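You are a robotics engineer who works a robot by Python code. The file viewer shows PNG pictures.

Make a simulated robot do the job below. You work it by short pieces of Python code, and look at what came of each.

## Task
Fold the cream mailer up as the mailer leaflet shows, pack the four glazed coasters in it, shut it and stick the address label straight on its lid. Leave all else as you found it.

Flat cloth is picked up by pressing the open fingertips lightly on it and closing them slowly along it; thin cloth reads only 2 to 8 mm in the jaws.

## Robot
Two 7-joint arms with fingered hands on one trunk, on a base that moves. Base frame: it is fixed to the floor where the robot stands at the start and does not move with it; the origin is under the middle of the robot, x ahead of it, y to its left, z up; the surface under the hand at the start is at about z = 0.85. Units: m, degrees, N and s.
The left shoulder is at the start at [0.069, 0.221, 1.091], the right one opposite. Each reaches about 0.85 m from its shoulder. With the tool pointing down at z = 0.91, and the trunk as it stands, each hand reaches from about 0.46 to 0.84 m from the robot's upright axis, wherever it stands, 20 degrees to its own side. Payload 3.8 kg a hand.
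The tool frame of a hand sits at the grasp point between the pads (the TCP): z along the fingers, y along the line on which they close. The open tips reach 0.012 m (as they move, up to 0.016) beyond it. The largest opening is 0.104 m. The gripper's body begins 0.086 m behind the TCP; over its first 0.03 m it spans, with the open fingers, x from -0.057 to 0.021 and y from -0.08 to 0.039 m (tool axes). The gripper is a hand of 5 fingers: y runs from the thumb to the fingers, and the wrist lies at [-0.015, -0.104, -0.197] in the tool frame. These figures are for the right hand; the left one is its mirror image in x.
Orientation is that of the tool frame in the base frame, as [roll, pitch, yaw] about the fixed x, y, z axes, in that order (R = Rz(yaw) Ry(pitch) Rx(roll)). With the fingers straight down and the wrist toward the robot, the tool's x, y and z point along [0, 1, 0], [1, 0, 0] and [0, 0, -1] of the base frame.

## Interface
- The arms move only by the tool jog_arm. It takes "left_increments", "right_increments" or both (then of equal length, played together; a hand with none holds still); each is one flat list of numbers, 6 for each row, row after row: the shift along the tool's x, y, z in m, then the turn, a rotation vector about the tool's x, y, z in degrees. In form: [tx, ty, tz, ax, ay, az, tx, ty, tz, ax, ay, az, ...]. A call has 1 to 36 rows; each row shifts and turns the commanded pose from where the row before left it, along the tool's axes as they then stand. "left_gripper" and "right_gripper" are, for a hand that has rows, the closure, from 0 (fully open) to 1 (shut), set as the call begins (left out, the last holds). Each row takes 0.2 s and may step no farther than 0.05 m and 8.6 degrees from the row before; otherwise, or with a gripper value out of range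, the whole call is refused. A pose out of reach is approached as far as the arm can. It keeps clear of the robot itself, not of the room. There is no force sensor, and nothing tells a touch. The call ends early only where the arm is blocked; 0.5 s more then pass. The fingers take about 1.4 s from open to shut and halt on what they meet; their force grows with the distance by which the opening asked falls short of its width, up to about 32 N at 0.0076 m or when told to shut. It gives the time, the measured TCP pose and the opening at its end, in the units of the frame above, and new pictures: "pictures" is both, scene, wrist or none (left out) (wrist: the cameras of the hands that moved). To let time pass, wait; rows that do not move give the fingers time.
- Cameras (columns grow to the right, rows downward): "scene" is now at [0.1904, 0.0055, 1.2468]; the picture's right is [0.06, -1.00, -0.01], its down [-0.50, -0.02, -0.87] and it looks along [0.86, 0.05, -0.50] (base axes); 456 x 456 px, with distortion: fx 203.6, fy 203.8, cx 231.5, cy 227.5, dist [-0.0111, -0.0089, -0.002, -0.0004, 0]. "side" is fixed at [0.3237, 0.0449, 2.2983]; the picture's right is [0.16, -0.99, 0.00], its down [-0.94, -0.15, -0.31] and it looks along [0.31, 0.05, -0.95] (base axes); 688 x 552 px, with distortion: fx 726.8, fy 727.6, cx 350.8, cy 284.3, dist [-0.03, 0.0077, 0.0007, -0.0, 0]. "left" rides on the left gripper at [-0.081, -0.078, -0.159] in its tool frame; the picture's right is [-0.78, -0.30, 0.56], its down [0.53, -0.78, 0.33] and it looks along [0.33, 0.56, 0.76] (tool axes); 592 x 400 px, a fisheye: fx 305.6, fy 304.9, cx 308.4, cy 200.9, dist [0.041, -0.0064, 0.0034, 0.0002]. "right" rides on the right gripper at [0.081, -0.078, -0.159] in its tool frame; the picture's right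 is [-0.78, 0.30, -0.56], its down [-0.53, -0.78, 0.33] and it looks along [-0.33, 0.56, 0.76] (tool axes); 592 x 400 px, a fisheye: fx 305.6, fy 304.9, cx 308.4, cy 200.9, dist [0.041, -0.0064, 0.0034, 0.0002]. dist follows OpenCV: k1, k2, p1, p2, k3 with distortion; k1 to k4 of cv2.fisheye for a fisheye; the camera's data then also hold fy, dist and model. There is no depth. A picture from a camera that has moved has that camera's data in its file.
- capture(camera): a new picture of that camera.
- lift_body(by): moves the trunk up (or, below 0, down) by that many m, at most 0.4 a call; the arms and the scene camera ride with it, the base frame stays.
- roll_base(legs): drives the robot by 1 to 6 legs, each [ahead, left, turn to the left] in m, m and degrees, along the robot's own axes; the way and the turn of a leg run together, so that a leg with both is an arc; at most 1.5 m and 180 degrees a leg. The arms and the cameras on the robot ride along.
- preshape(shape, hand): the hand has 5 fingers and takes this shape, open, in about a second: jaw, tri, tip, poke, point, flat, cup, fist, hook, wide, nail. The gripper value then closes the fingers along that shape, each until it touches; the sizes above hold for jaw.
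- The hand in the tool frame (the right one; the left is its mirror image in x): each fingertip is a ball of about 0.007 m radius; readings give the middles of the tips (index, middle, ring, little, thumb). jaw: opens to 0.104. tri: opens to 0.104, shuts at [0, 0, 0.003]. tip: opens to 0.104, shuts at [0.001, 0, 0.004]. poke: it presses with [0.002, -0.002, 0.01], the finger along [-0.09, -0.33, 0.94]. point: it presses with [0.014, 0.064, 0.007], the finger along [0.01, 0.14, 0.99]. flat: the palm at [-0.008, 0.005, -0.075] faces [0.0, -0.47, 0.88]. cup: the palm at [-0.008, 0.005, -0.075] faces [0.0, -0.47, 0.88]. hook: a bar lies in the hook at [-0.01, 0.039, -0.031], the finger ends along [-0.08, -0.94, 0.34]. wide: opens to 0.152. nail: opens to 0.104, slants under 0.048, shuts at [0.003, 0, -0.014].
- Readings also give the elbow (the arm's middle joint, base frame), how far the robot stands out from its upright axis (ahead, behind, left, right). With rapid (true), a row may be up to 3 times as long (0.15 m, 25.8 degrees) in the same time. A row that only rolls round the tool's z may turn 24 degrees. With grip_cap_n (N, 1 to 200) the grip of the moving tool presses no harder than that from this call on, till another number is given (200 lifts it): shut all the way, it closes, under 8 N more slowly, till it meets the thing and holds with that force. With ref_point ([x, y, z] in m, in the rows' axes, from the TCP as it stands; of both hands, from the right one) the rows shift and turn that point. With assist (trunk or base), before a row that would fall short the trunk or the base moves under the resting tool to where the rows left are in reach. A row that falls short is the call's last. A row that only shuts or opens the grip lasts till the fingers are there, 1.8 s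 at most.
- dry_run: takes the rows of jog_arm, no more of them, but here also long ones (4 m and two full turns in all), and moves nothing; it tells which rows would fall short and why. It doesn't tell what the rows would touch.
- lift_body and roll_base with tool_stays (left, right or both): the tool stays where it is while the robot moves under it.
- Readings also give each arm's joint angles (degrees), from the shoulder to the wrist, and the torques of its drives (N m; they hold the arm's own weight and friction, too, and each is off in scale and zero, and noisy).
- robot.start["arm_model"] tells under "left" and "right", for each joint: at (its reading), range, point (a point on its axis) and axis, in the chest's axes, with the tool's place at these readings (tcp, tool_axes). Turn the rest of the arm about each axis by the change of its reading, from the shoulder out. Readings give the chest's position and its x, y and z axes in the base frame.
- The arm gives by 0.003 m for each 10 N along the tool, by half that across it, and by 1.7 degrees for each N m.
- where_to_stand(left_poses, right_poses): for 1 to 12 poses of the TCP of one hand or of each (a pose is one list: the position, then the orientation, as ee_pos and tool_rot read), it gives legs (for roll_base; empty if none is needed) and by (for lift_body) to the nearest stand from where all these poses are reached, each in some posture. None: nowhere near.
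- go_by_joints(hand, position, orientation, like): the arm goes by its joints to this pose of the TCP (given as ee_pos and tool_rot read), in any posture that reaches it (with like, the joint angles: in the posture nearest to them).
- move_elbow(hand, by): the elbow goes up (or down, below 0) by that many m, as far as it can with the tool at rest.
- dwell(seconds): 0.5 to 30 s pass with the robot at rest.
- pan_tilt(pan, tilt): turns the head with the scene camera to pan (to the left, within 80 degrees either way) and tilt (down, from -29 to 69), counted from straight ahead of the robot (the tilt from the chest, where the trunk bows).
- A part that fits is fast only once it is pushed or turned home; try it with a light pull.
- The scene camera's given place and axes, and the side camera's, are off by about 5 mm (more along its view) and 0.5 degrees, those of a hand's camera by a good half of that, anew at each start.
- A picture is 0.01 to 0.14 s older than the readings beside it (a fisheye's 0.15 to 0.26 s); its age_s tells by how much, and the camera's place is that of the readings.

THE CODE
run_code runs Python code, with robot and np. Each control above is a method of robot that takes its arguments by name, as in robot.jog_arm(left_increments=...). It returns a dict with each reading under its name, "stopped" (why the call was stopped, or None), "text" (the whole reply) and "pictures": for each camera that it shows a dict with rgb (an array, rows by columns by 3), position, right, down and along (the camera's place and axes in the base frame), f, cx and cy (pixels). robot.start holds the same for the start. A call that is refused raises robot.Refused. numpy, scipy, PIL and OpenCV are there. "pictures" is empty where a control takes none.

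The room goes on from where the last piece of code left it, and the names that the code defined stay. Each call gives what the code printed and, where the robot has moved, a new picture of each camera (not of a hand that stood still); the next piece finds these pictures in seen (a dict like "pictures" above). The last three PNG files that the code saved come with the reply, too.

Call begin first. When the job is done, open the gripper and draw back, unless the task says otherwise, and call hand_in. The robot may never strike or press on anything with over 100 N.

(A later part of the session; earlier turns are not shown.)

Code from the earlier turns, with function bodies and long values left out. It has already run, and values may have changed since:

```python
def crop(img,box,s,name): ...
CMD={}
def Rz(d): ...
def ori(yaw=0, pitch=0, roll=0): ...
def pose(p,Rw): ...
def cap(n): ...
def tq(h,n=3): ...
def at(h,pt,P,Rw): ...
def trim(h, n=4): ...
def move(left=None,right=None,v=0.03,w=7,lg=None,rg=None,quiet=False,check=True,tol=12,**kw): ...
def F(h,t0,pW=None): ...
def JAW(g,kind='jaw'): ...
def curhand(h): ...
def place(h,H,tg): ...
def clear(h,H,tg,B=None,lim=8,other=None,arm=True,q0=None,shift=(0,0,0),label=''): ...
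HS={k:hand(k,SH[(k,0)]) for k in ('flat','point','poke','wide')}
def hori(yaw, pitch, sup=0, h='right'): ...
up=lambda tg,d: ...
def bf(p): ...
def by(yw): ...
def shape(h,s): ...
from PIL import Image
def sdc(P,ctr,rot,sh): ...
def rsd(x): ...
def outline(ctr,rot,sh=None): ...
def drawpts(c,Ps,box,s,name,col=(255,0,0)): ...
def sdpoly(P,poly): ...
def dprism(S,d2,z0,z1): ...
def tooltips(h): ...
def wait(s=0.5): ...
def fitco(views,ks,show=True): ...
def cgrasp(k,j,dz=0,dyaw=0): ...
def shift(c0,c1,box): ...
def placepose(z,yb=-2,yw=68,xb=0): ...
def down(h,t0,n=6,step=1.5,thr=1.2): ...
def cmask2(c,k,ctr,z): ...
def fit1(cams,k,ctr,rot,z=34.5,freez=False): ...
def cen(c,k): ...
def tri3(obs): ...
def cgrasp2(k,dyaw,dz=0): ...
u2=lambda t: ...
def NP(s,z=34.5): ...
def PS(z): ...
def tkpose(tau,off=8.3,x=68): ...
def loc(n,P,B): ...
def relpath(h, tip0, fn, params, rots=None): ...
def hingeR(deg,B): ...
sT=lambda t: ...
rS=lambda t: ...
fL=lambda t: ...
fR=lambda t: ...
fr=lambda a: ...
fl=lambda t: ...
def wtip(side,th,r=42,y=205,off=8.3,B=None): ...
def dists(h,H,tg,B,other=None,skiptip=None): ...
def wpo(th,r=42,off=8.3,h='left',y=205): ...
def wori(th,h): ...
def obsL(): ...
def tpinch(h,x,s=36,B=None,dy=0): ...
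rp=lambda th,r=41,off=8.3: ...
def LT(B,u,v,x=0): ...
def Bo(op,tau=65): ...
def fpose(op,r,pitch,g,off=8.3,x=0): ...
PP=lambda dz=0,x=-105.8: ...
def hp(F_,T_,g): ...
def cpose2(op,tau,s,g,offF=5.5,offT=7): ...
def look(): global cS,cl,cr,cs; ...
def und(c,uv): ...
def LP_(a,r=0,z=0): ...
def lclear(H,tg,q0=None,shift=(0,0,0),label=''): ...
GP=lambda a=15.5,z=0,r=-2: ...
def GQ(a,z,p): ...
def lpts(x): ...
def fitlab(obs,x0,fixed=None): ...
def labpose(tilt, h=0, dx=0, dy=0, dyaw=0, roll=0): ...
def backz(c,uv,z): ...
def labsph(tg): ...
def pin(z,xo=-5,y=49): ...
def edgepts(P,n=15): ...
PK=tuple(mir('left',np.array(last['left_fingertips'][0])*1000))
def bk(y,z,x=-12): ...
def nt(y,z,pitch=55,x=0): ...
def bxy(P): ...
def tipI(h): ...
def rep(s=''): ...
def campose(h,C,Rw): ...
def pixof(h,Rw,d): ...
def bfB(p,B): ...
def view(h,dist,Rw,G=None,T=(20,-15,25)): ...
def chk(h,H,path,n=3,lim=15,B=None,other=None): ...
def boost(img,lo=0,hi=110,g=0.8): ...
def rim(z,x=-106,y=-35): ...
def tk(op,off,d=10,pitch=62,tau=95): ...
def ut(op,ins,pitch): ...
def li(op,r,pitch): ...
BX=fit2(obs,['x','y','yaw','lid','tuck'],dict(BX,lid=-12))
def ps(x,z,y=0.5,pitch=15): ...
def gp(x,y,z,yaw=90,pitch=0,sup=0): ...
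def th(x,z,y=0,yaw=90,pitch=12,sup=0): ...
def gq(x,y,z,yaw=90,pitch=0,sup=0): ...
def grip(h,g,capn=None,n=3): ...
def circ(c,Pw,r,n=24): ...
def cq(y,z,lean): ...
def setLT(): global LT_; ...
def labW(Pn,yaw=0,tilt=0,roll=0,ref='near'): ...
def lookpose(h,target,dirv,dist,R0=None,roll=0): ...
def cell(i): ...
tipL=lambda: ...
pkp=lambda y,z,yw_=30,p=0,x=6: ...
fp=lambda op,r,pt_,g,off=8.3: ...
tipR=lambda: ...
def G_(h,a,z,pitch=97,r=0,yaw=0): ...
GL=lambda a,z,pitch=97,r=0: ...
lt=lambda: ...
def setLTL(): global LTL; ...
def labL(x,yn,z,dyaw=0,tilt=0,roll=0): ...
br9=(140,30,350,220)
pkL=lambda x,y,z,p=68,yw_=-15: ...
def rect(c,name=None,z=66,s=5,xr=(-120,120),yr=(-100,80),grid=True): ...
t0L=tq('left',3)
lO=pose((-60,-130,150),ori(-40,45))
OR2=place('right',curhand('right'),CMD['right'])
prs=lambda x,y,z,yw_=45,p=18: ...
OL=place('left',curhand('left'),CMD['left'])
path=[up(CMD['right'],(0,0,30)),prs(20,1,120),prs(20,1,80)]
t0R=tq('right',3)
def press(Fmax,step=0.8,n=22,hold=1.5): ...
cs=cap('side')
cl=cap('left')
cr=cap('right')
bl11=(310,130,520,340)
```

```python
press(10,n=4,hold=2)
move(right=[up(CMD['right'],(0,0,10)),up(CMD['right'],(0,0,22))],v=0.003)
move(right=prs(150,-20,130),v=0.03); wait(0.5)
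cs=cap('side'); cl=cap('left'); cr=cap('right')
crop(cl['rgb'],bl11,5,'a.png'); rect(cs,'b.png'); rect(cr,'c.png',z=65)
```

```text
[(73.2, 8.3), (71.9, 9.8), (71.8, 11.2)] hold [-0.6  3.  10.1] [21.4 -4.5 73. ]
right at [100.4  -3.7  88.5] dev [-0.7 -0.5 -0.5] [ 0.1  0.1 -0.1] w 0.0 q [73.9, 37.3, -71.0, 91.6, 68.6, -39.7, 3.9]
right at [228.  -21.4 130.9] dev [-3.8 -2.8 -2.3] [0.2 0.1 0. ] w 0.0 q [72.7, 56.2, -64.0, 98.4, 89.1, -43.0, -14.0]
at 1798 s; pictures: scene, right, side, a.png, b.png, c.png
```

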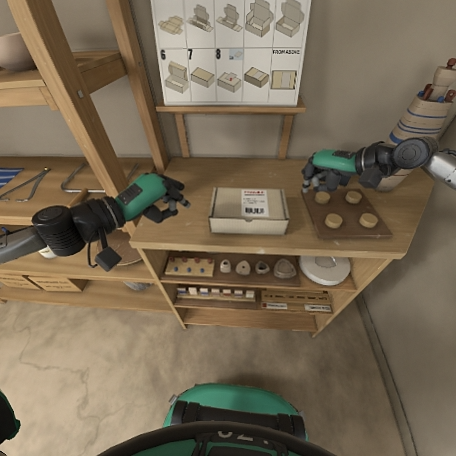

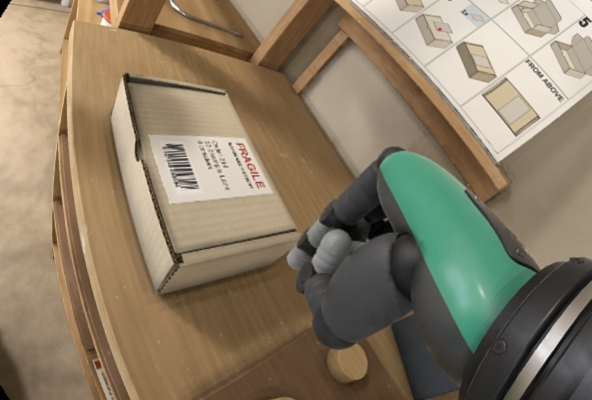

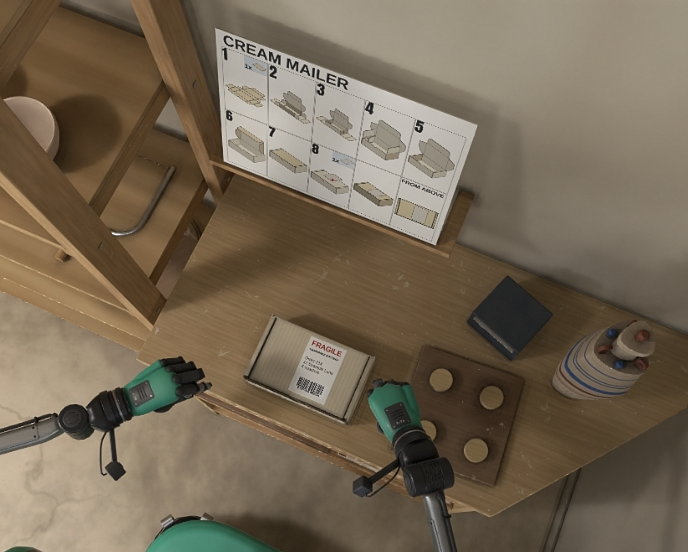

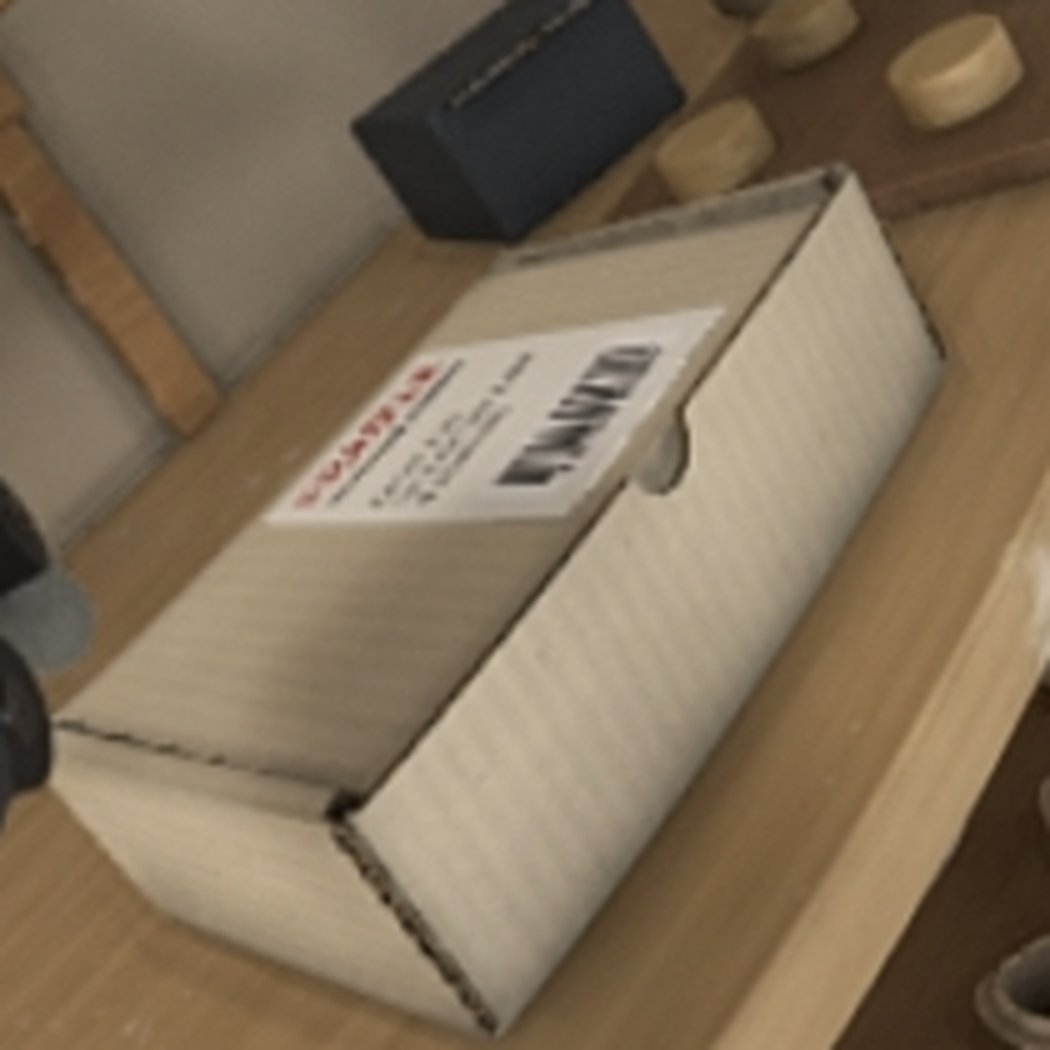

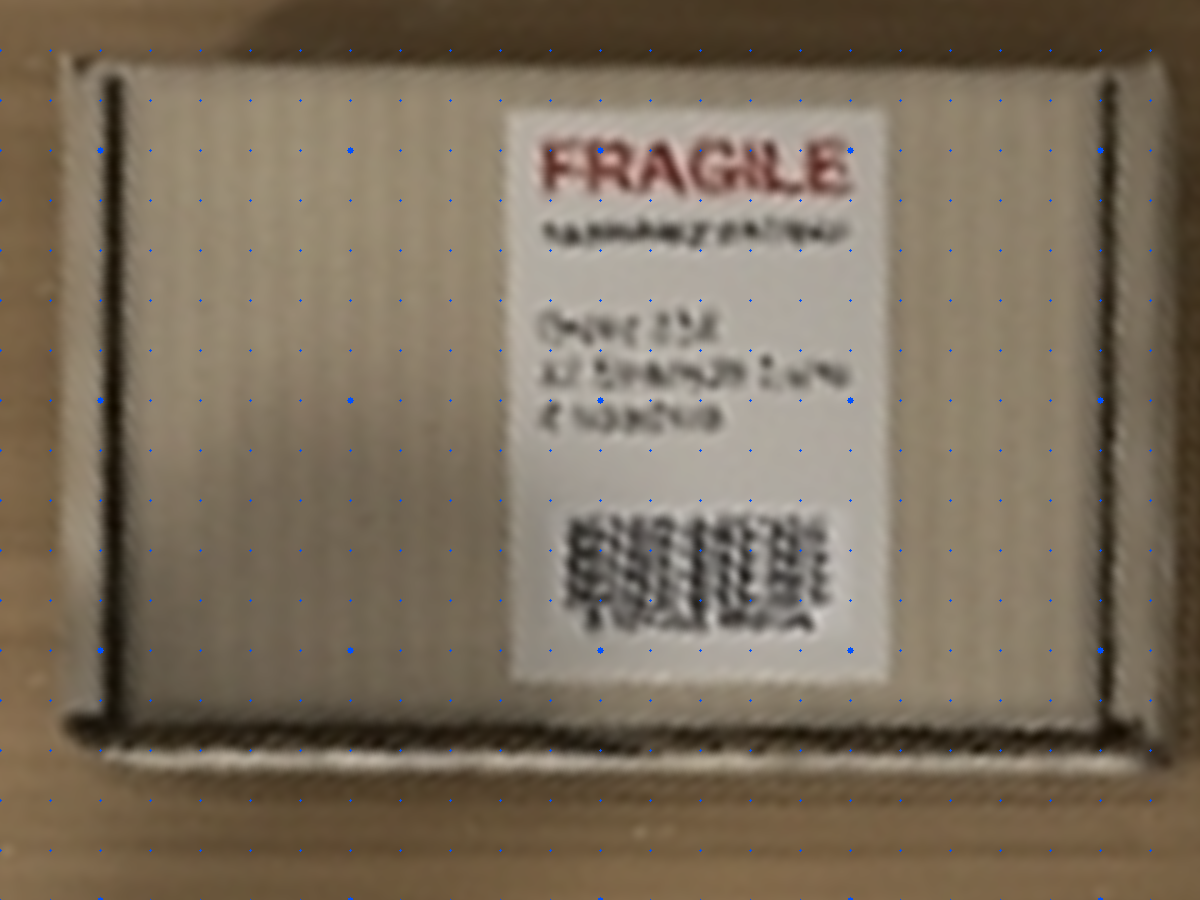

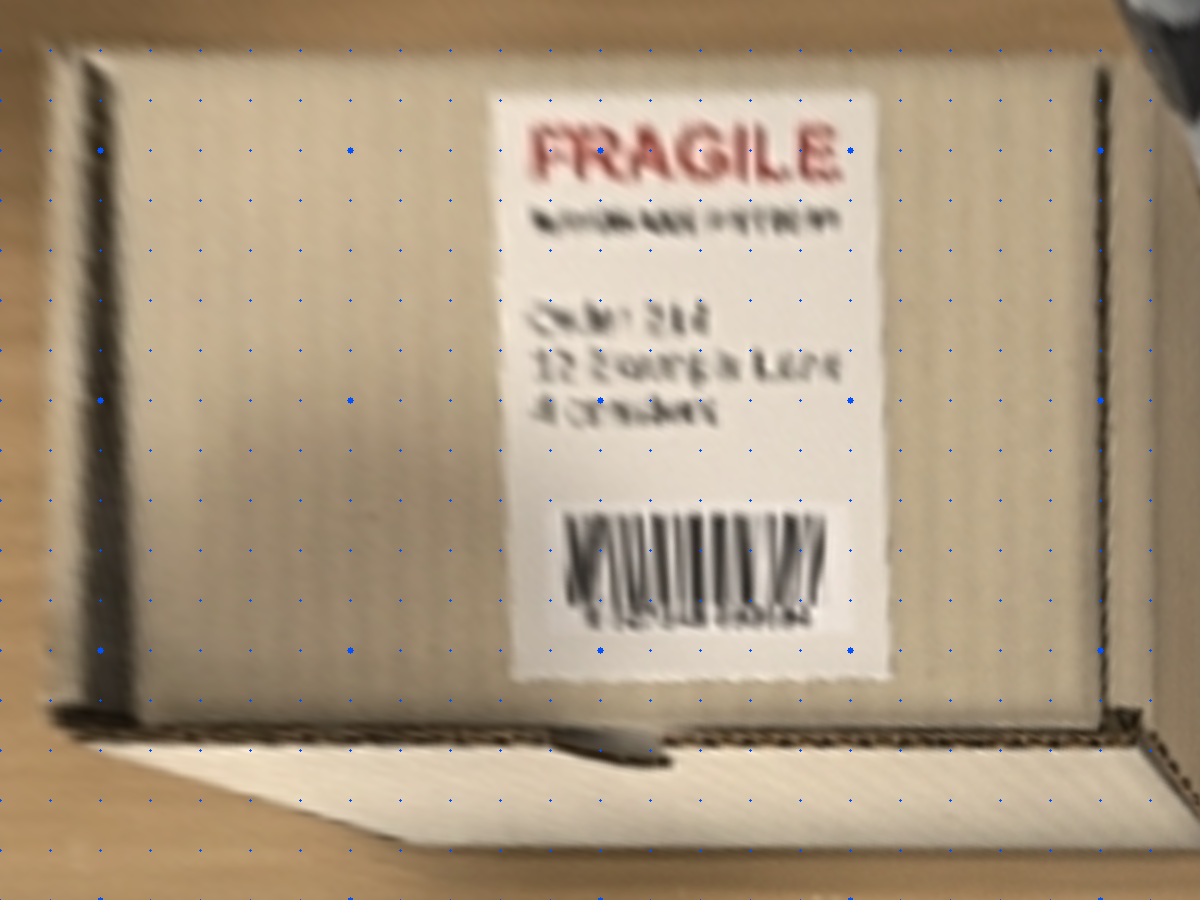

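```python
for x,y in [(44,-40),(-4,-40),(-4,43),(44,43)]:
    move(right=prs(x,y,92),v=0.03,quiet=True); move(right=prs(x,y,77),v=0.008,quiet=True)
    t0R=tq('right',2); press(7.5,step=1.0,n=14,hold=1.2)
    move(right=[up(CMD['right'],(0,0,10)),prs(x,y,92)],v=0.005,quiet=True)
move(right=prs(150,-20,130),v=0.03); wait(0.5)
cs=cap('side'); cl=cap('left'); cr=cap('right')
crop(cl['rgb'],bl11,5,'a.png'); rect(cs,'b.png'); crop(cr['rgb'],(90,50,330,310),4.5,'c.png')
```

```text
[(74.3, 0.2), (73.9, -0.0), (73.1, 0.5), (72.9, 0.5), (72.6, 0.4), (71.8, -0.8), (68.9, -0.3), (69.5, 1.8), (70.3, 2.5), (69.5, 3.9), (69.4, 5.3), (68.0, 4.9), (68.2, 6.7), (69.8, 8.9)] hold [ 1.  -0.7  9.7] [ 42.4 -40.3  70. ]
[(77.2, 1.0), (74.9, 0.3), (73.8, 0.7), (71.4, 0.3), (70.6, -0.3), (71.0, -0.3), (69.4, -0.0), (68.8, 0.5), (68.7, 3.1), (68.5, 3.1), (68.6, 6.3), (68.6, 4.9), (68.5, 6.8), (68.7, 8.5)] hold [ 0.2 -0.4  8.7] [ -7.8 -39.1  68. ]
[(74.6, -0.9), (74.1, 0.3), (73.1, -0.0), (71.6, 0.5), (71.5, 2.8), (71.4, 2.9), (71.4, 4.0), (71.4, 4.5), (72.5, 5.5), (72.1, 7.1), (72.2, 10.0)] hold [-0.9  0.9  9.8] [-7.7 42.7 72.4]
[(76.3, 0.0), (74.3, 0.4), (74.2, 0.5), (72.5, 1.0), (71.9, 0.6), (72.1, 2.7), (71.4, 4.0), (72.0, 6.0), (73.3, 6.7), (73.3, 9.6)] hold [2.1 1.  8.8] [40.6 43.7 71.7]
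right at [230.8 -17.7 130.7] dev [-1.   0.9 -2.5] [0.1 0.1 0.2] w 0.0 q [72.0, 55.7, -62.8, 97.4, 89.4, -43.7, -15.1]
at 1847 s; pictures: scene, right, side, a.png, b.png, c.png
```

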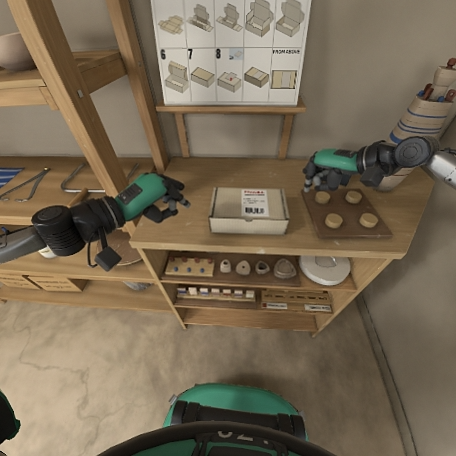

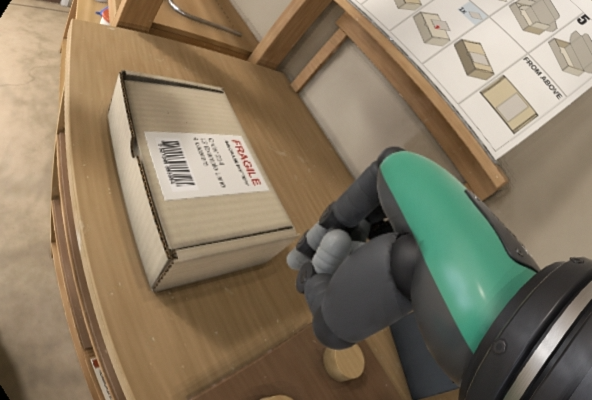

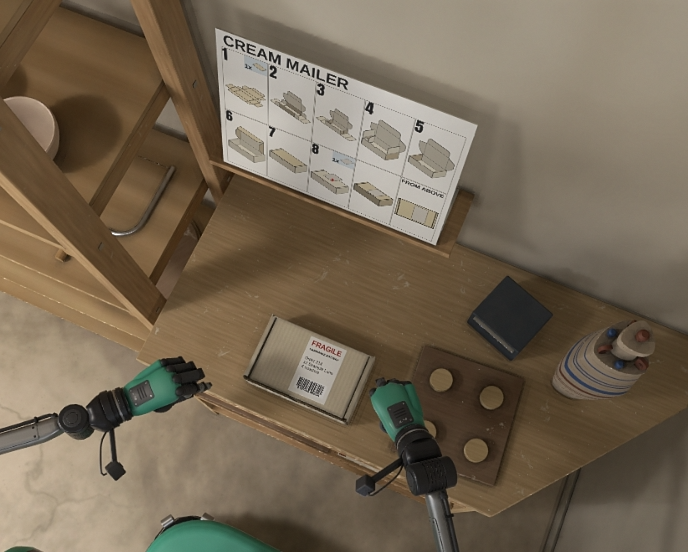

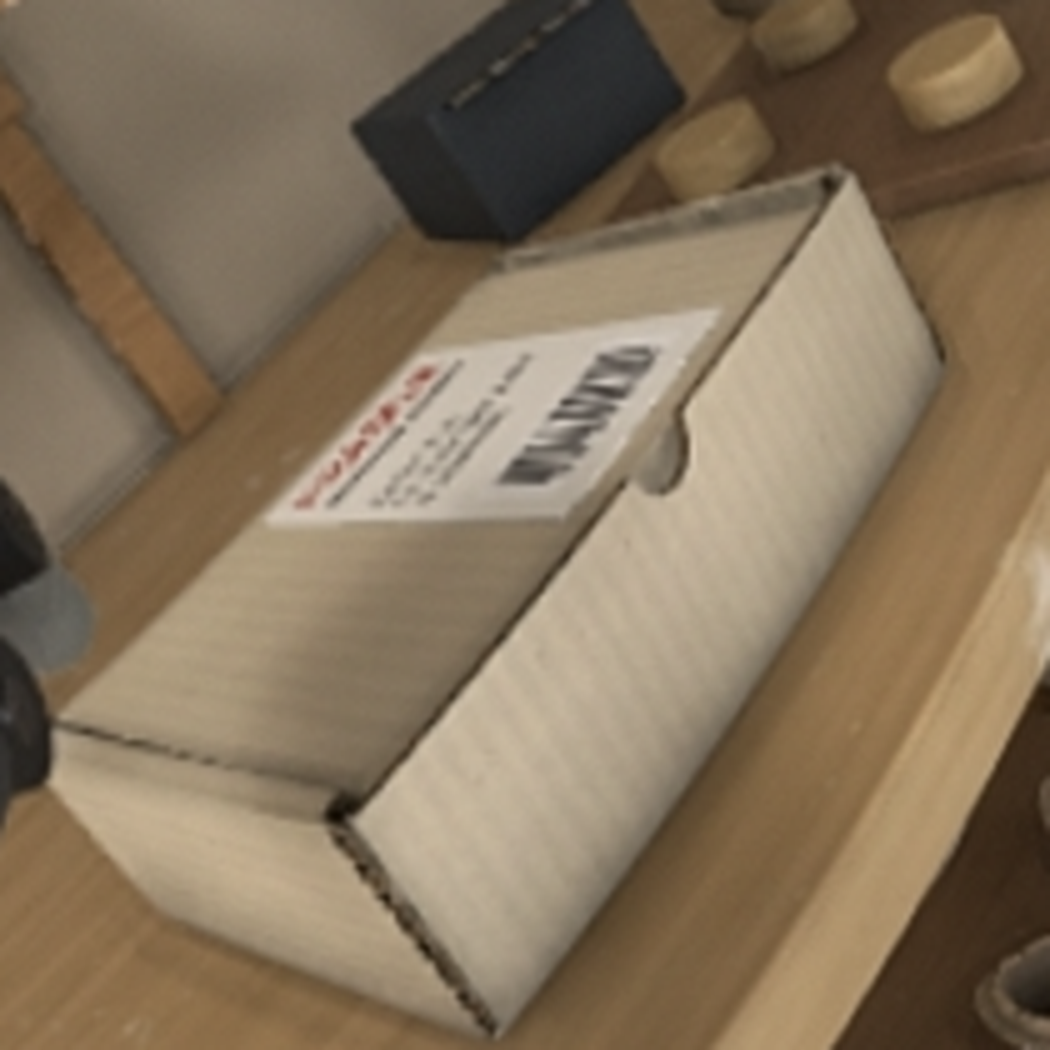

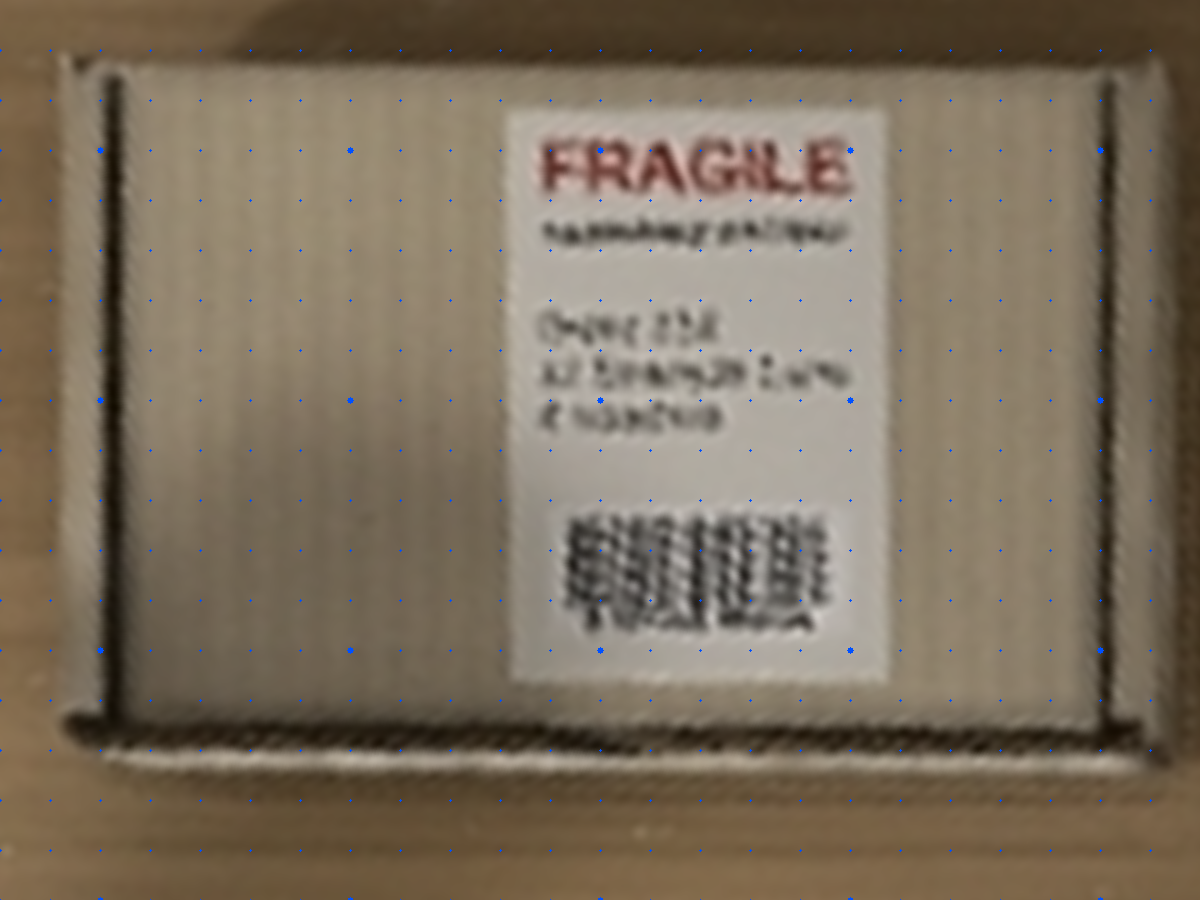

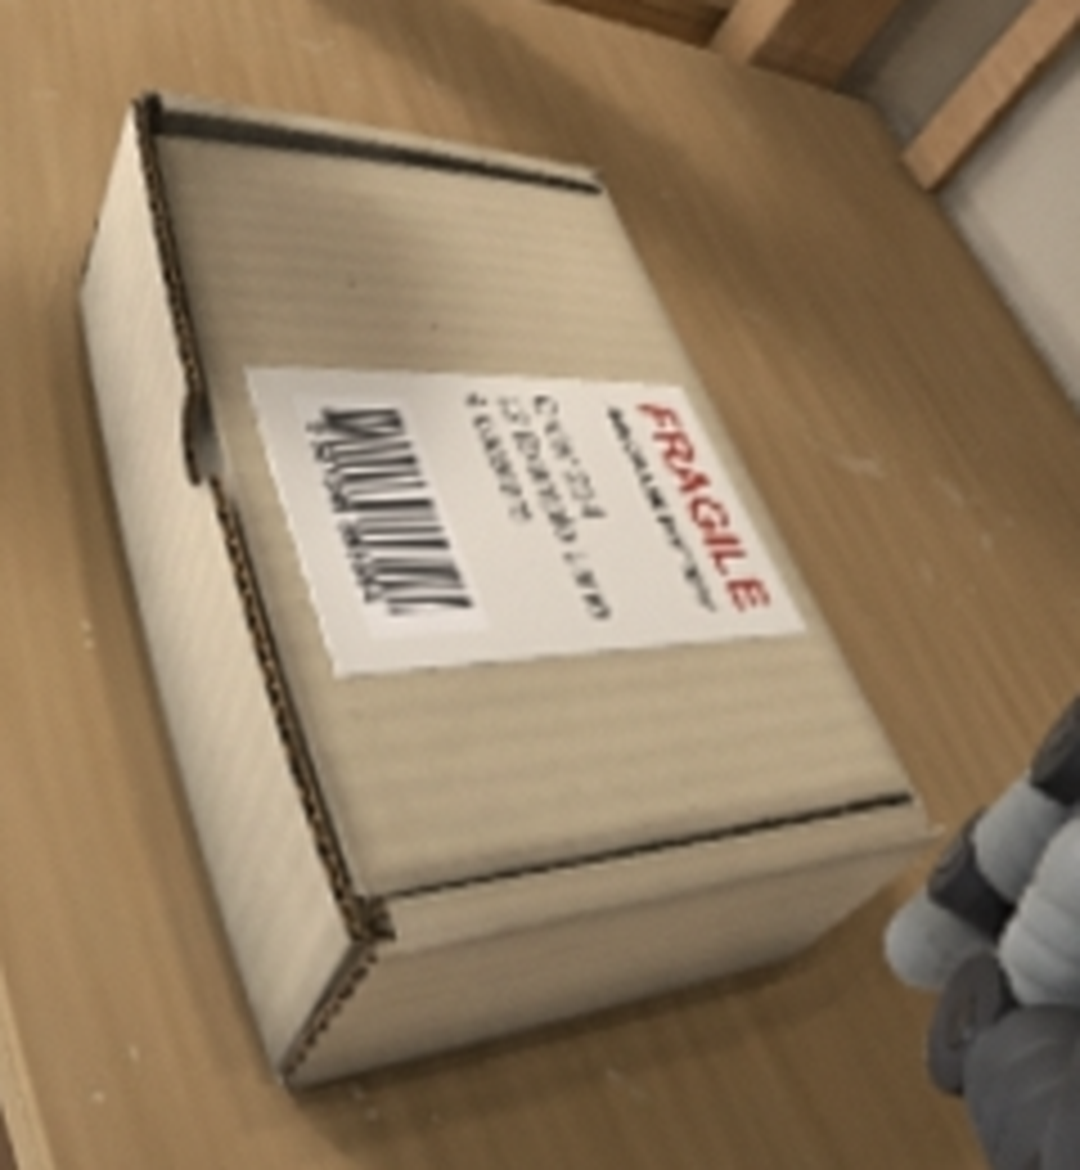

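```python
cs0=cs
move(right=prs(-27,1,95),v=0.03,quiet=True); trim('right',4); move(right=prs(-27,1,75),v=0.008)
t0R=tq('right',3); press(1.2,step=0.6,n=14,hold=0.5)
cr0=cap('right'); cl0=cap('left')
for i in range(6):
    move(right=up(CMD['right'],Rz(BX['yaw'])@np.array([2,0,0])),v=0.001,quiet=True); print(bxy(tipI('right')),F('right',t0R,tipI('right')))
wait(0.5); cl=cap('left'); cr=cap('right')
im=np.hstack([np.array(Image.fromarray(c['rgb']).crop((340,160,470,270)).resize((780,660),Image.LANCZOS)) for c in (cl0,cl)]); Image.fromarray(im).save('a.png')
im=np.hstack([np.array(Image.fromarray(c['rgb']).crop((170,180,370,400)).resize((700,770),Image.LANCZOS)) for c in (cr0,cr)]); Image.fromarray(im).save('b.png')
```

```text
right trim [-0.8 -0.4 -0.5] [0.1 0.1 0.1]
right at [54.7 -5.7 76.7] dev [ 0.6 -0.5 -1.5] [0.2 0.1 0. ] w 0.0 q [73.8, 30.5, -72.6, 88.7, 61.7, -39.7, 10.1]
[(73.9, 0.3), (73.9, -0.4), (73.7, 0.2), (70.8, 0.5), (70.7, 1.3)] hold [-0.4  0.3 -0.3] [-26.4  -0.3  70.8]
[-24.6   0.5  71.2] [ 0.4 -0.1 -0.1]
[-24.7   0.8  71.9] [-1.   1.1 -1.1]
[-20.5   0.5  71.4] [ 0.4 -0.6 -0. ]
[-19.9   1.6  70. ] [ 0.2 -0.5  0.4]
[-17.6   1.   70.7] [-0.  -0.1 -0.4]
[-15.4   0.6  69.2] [-0.1  0.4 -0.5]
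at 1861 s; pictures: scene, right, side, a.png, b.png
```

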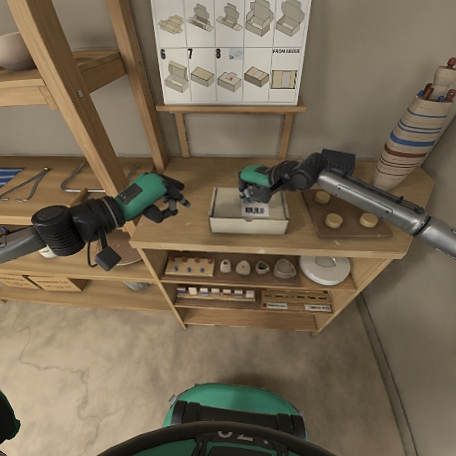

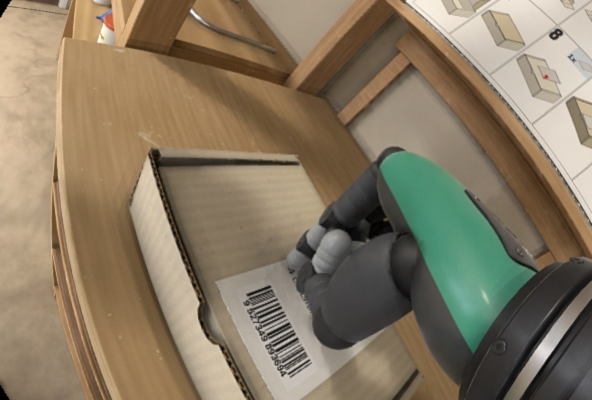

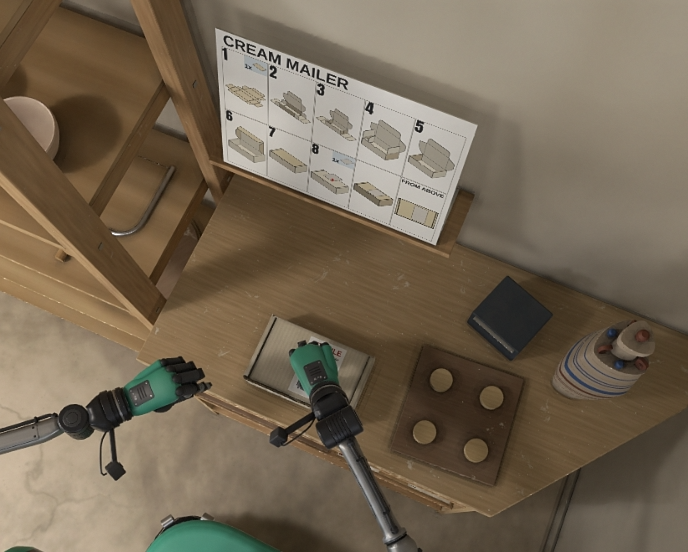

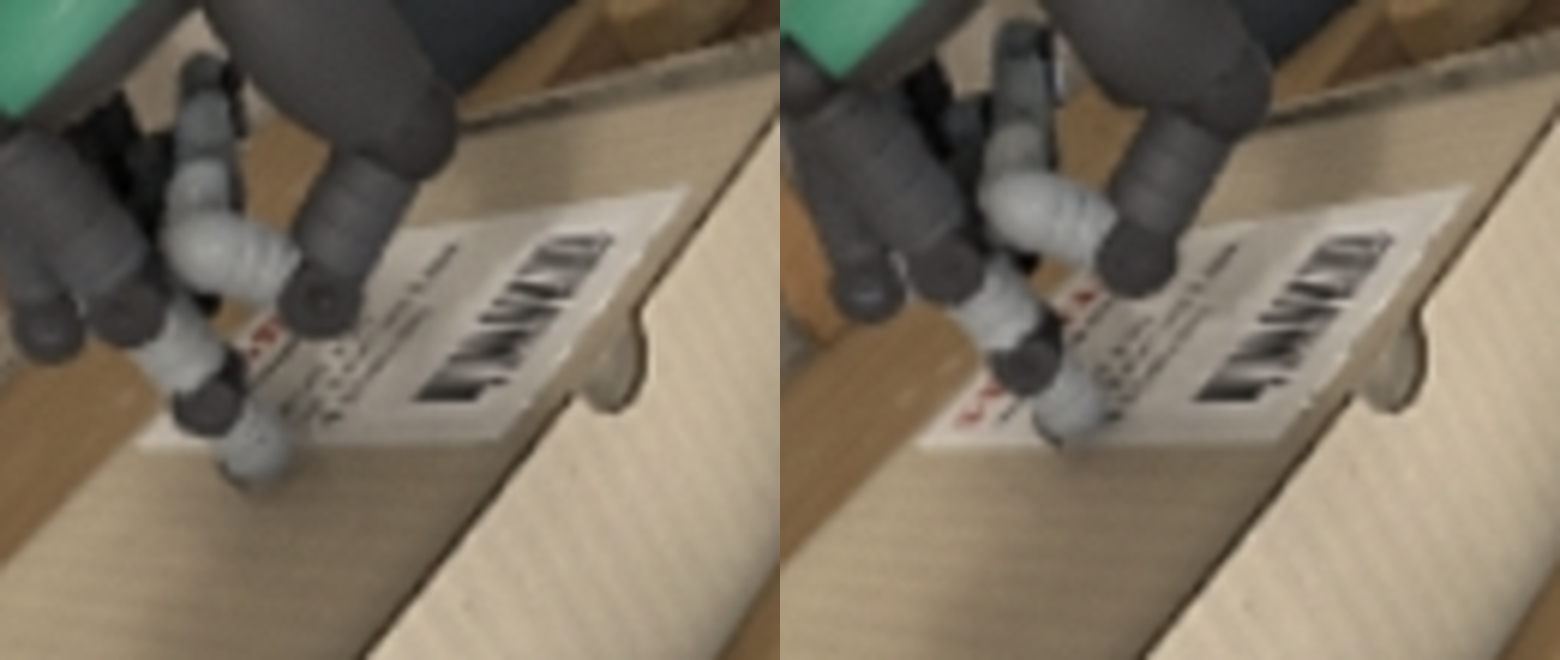

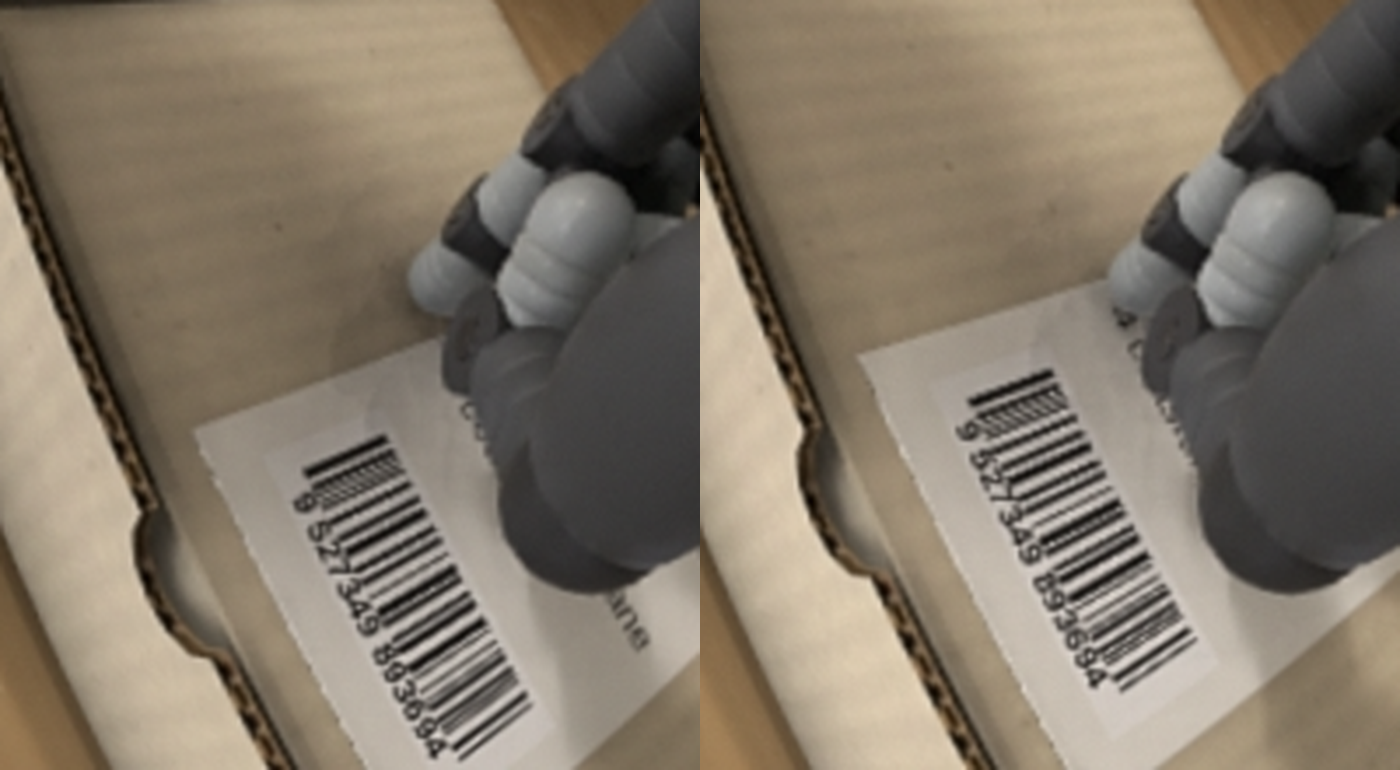

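```python
move(right=[up(CMD['right'],(0,0,10)),prs(-28,1,85,45,34)],v=0.006,w=4,quiet=True); move(right=prs(-28,1,73,45,34),v=0.004)
t0R=tq('right',3); press(2.2,step=0.6,n=14,hold=0.5)
cr0=cap('right'); cl0=cap('left')
for i in range(7):
    move(right=up(CMD['right'],Rz(BX['yaw'])@np.array([2,0,0])),v=0.001,quiet=True); print(bxy(tipI('right')),F('right',t0R,tipI('right')))
wait(0.5); cl=cap('left'); cr=cap('right')
im=np.hstack([np.array(Image.fromarray(c['rgb']).crop((340,160,470,270)).resize((780,660),Image.LANCZOS)) for c in (cl0,cl)]); Image.fromarray(im).save('a.png')
im=np.hstack([np.array(Image.fromarray(c['rgb']).crop((170,180,370,400)).resize((700,770),Image.LANCZOS)) for c in (cr0,cr)]); Image.fromarray(im).save('b.png')
```

```text
right at [55.1 -4.5 75.7] dev [ 1.3  1.3 -0.3] [ 0.1  0.  -0.3] w 0.0 q [63.8, 35.5, -69.4, 93.8, 49.4, -21.1, 14.9]
[(72.1, -0.6), (69.9, 0.8), (70.6, -0.4), (71.1, 0.2), (71.2, 1.0), (70.9, 1.6), (70.3, 1.5), (69.8, 2.6)] hold [-0.1  0.8  2.4] [-29.3  -0.2  69.8]
[-28.2   2.9  70.5] [-0.5 -0.5  1.7]
[-25.9   0.6  69.8] [-3.4  1.4  2.4]
[-24.1   0.2  68.3] [-2.9  0.8  2.7]
[-24.2   2.8  68.4] [-2.2 -0.6  2.1]
[-21.4   4.1  70.1] [-0.6 -0.8  1.4]
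[-18.8   2.2  70.3] [-0.1  0.1  1.8]
[-14.6   3.9  69.8] [-2.   0.9  1. ]
at 1876 s; pictures: scene, right, side, a.png, b.png
```

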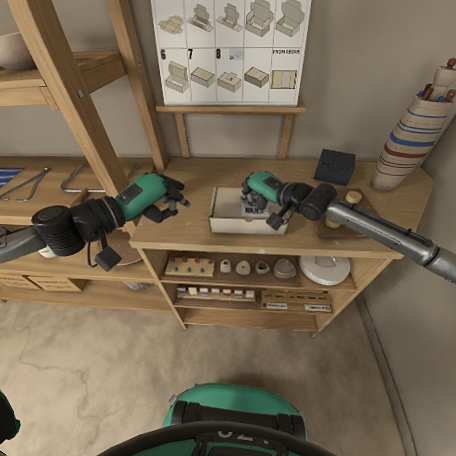

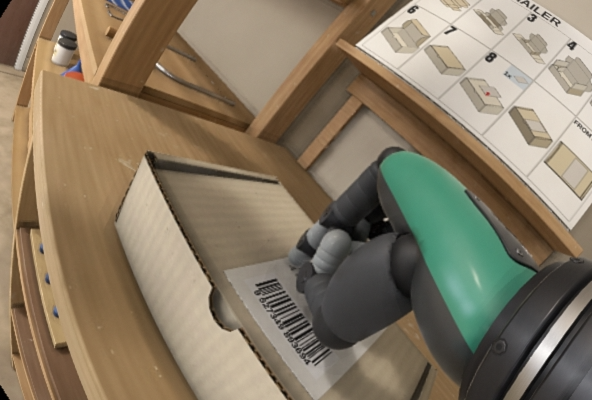

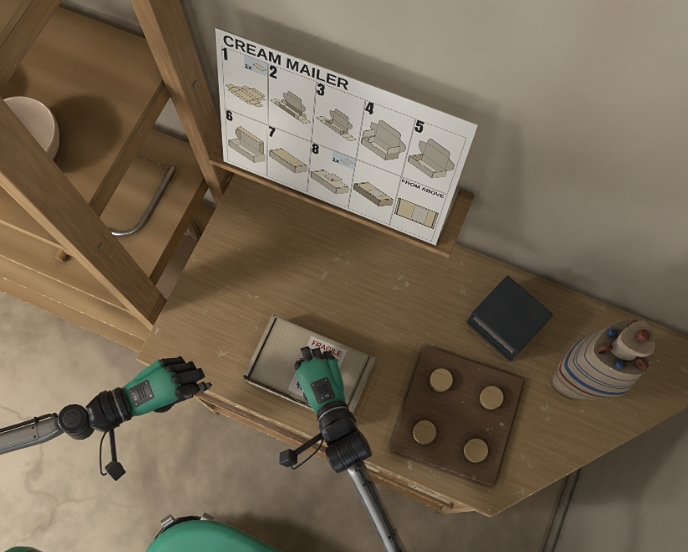

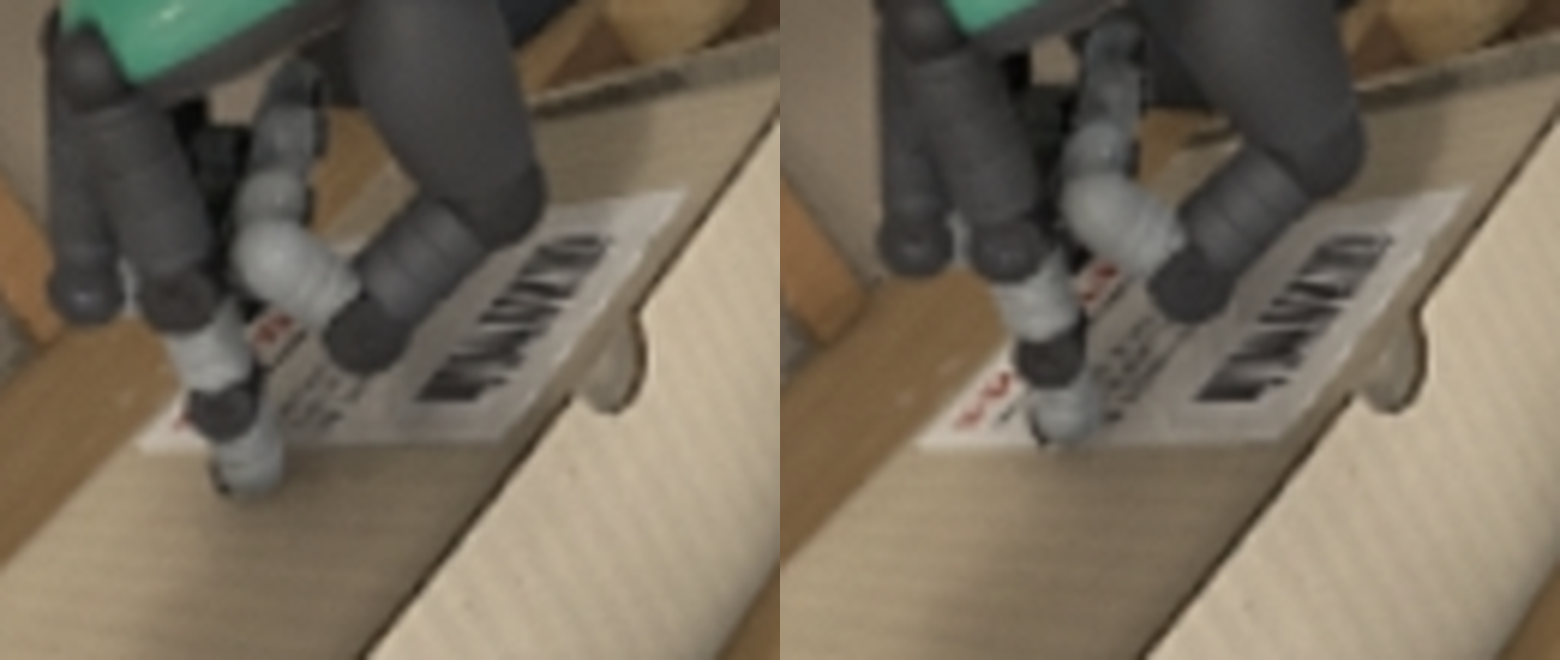

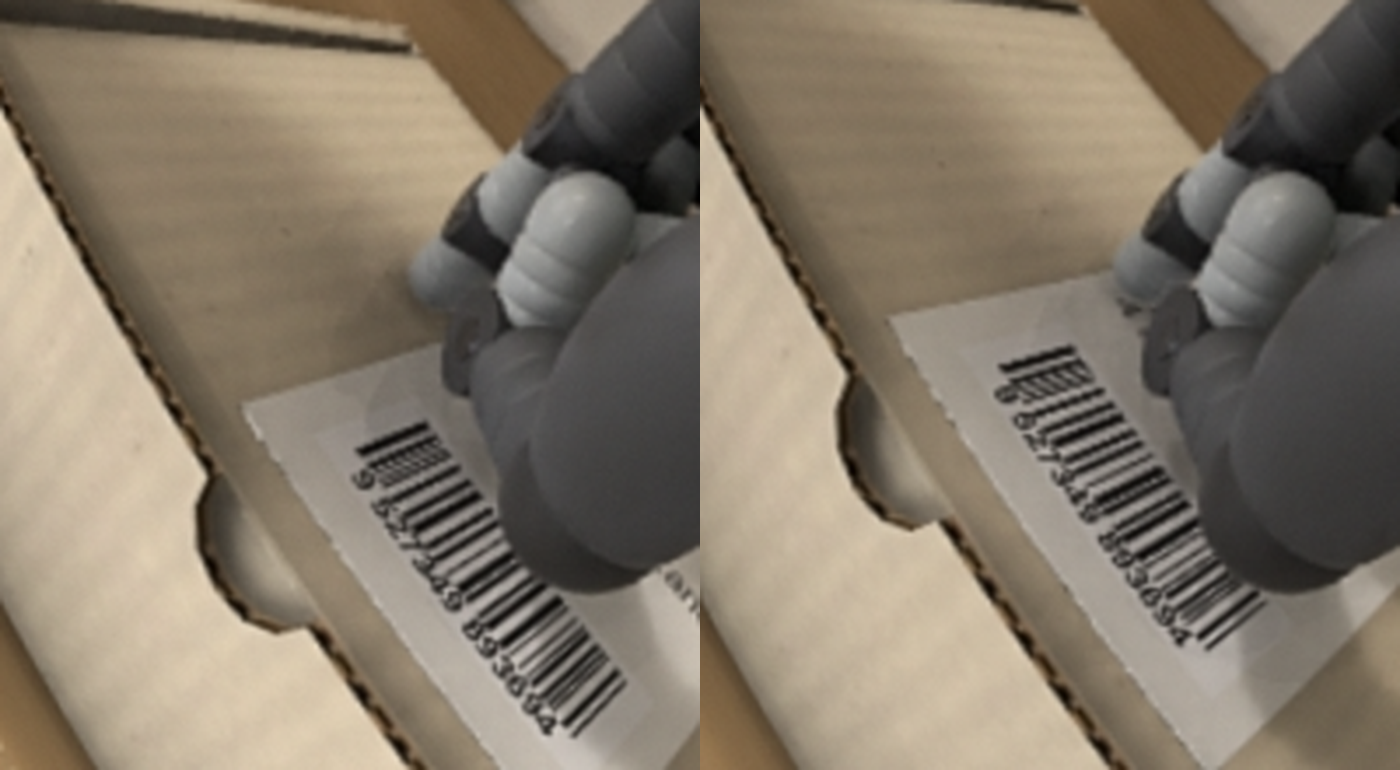

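```python
move(right=[up(CMD['right'],(0,0,10)),prs(20,1,88)],v=0.008,w=4,quiet=True); move(right=prs(20,1,75),v=0.005,quiet=True)
t0R=tq('right',2); press(8,step=1.0,n=14,hold=1.5)
move(right=[up(CMD['right'],(0,0,10)),prs(20,1,110)],v=0.005,quiet=True)
rF=pose((330,-200,190),hori(25,25,0)); lF=pose((-170,-190,170),ori(-35,50))
chk('right',JAW(0),[prs(120,-60,170),rF],n=2,lim=60); chk('left',JAW(0),[lF],n=2,lim=60)
```

```text
[(72.6, 0.7), (72.2, 0.9), (71.1, 0.2), (69.9, 2.6), (71.0, 3.9), (70.0, 4.9), (69.6, 6.1), (69.8, 7.3), (69.8, 9.0)] hold [ 2.9 -1.6  7.9] [18.4  2.2 70.9]
 r [152, -32, 143] q[79, 49, -71, 102, 77, -43, 3] front/t 49; lid/t 54; tuck/t 55; earFR/t 51; sideR/t 48; brR/t 48; inR/t 49; wingR/t 55
 r [204, -60, 173] q[80, 60, -67, 109, 86, -45, -1] 
 r [267, -130, 182] q[77, 84, -67, 130, 76, -37, 16] 
 r [330, -200, 190] IK FAIL 6 3 q[79, 109, -70, 143, 82, -27, 17] 
 l [-115, -160, 160] q[-50, 73, 40, 137, 156, -3, -86] 
 l [-170, -190, 170] q[-58, 58, 51, 138, 153, -14, -86]
at 1888 s; pictures: scene, right, side
```

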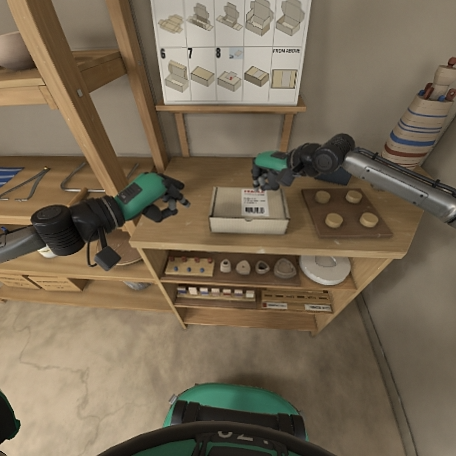

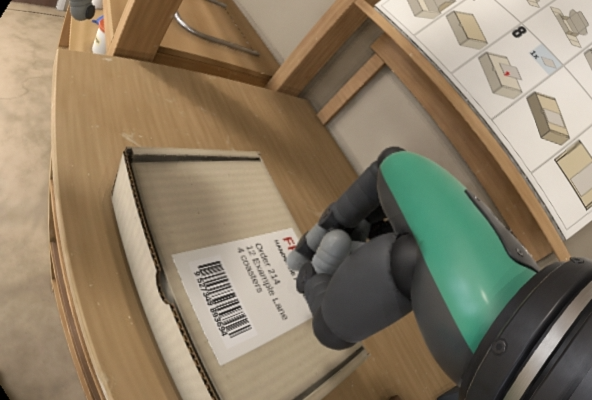

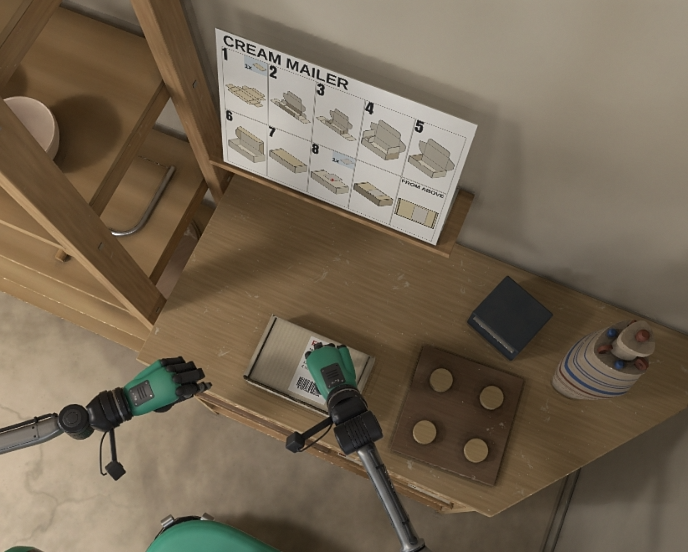

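```python
rF=pose((290,-150,200),hori(35,12,0))
chk('right',JAW(0),[prs(120,-60,170),rF],n=1,lim=50)
move(right=[prs(120,-60,170),rF],v=0.03,w=6)
try: move(left=up(CMD['left'],(-70,-15,25)),v=0.02)
except Exception as e: print(e)
shape('right','jaw'); shape('left','jaw'); grip('right',0.0,200); grip('left',0.0,200)
wait(30); wait(20)
cs=cap('side'); cl=cap('left'); cr=cap('right'); cS=cap('scene')
s0=robot.start['pictures']['side']['rgb']
Image.fromarray(np.hstack([s0,cs['rgb']])).resize((1926,773),Image.LANCZOS).save('a.png')
rect(cs,'b.png',grid=False); crop(cr['rgb'],(60,20,300,260),4.5,'c.png')
```

```text
r [204, -60, 173] q[80, 60, -67, 109, 86, -45, -1] 
 r [290, -150, 200] q[82, 84, -64, 129, 86, -52, 13] 
right at [ 290.5 -150.4  197.5] dev [ 0.5 -0.4 -2.5] [ 0.1  0.1 -0.1] w 0.0 q [80.2, 83.7, -62.2, 129.3, 85.6, -51.5, 13.1]
left at [-133.  -141.9  176.9] dev [-3.   3.1  1.9] [-0.2  0.1 -0. ] w 0.0 q [-48.2, 75.3, 45.5, 131.4, 135.0, -10.9, -59.2]
right at [ 290.6 -150.7  197.7] dev [ 0.6 -0.7 -2.3] [ 0.1  0.1 -0.2] w 0.0988 q [80.5, 83.7, -61.8, 129.3, 86.0, -51.9, 13.1]
[[6.4, 59.3, 2.6], [-10.5, 58.8, 4.0], [-0.1, -59.7, 1.3]]
left at [-132.9 -142.   176.9] dev [-2.9  3.   1.9] [-0.1  0.1 -0.1] w 0.099 q [-48.2, 75.3, 45.5, 131.4, 135.1, -10.9, -59.3]
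[[-5.8, 57.2, 3.4], [10.8, 58.7, 3.9], [0.5, -60.1, 1.6]]
at 1948 s; pictures: scene, right, left, side, a.png, b.png, c.png
```

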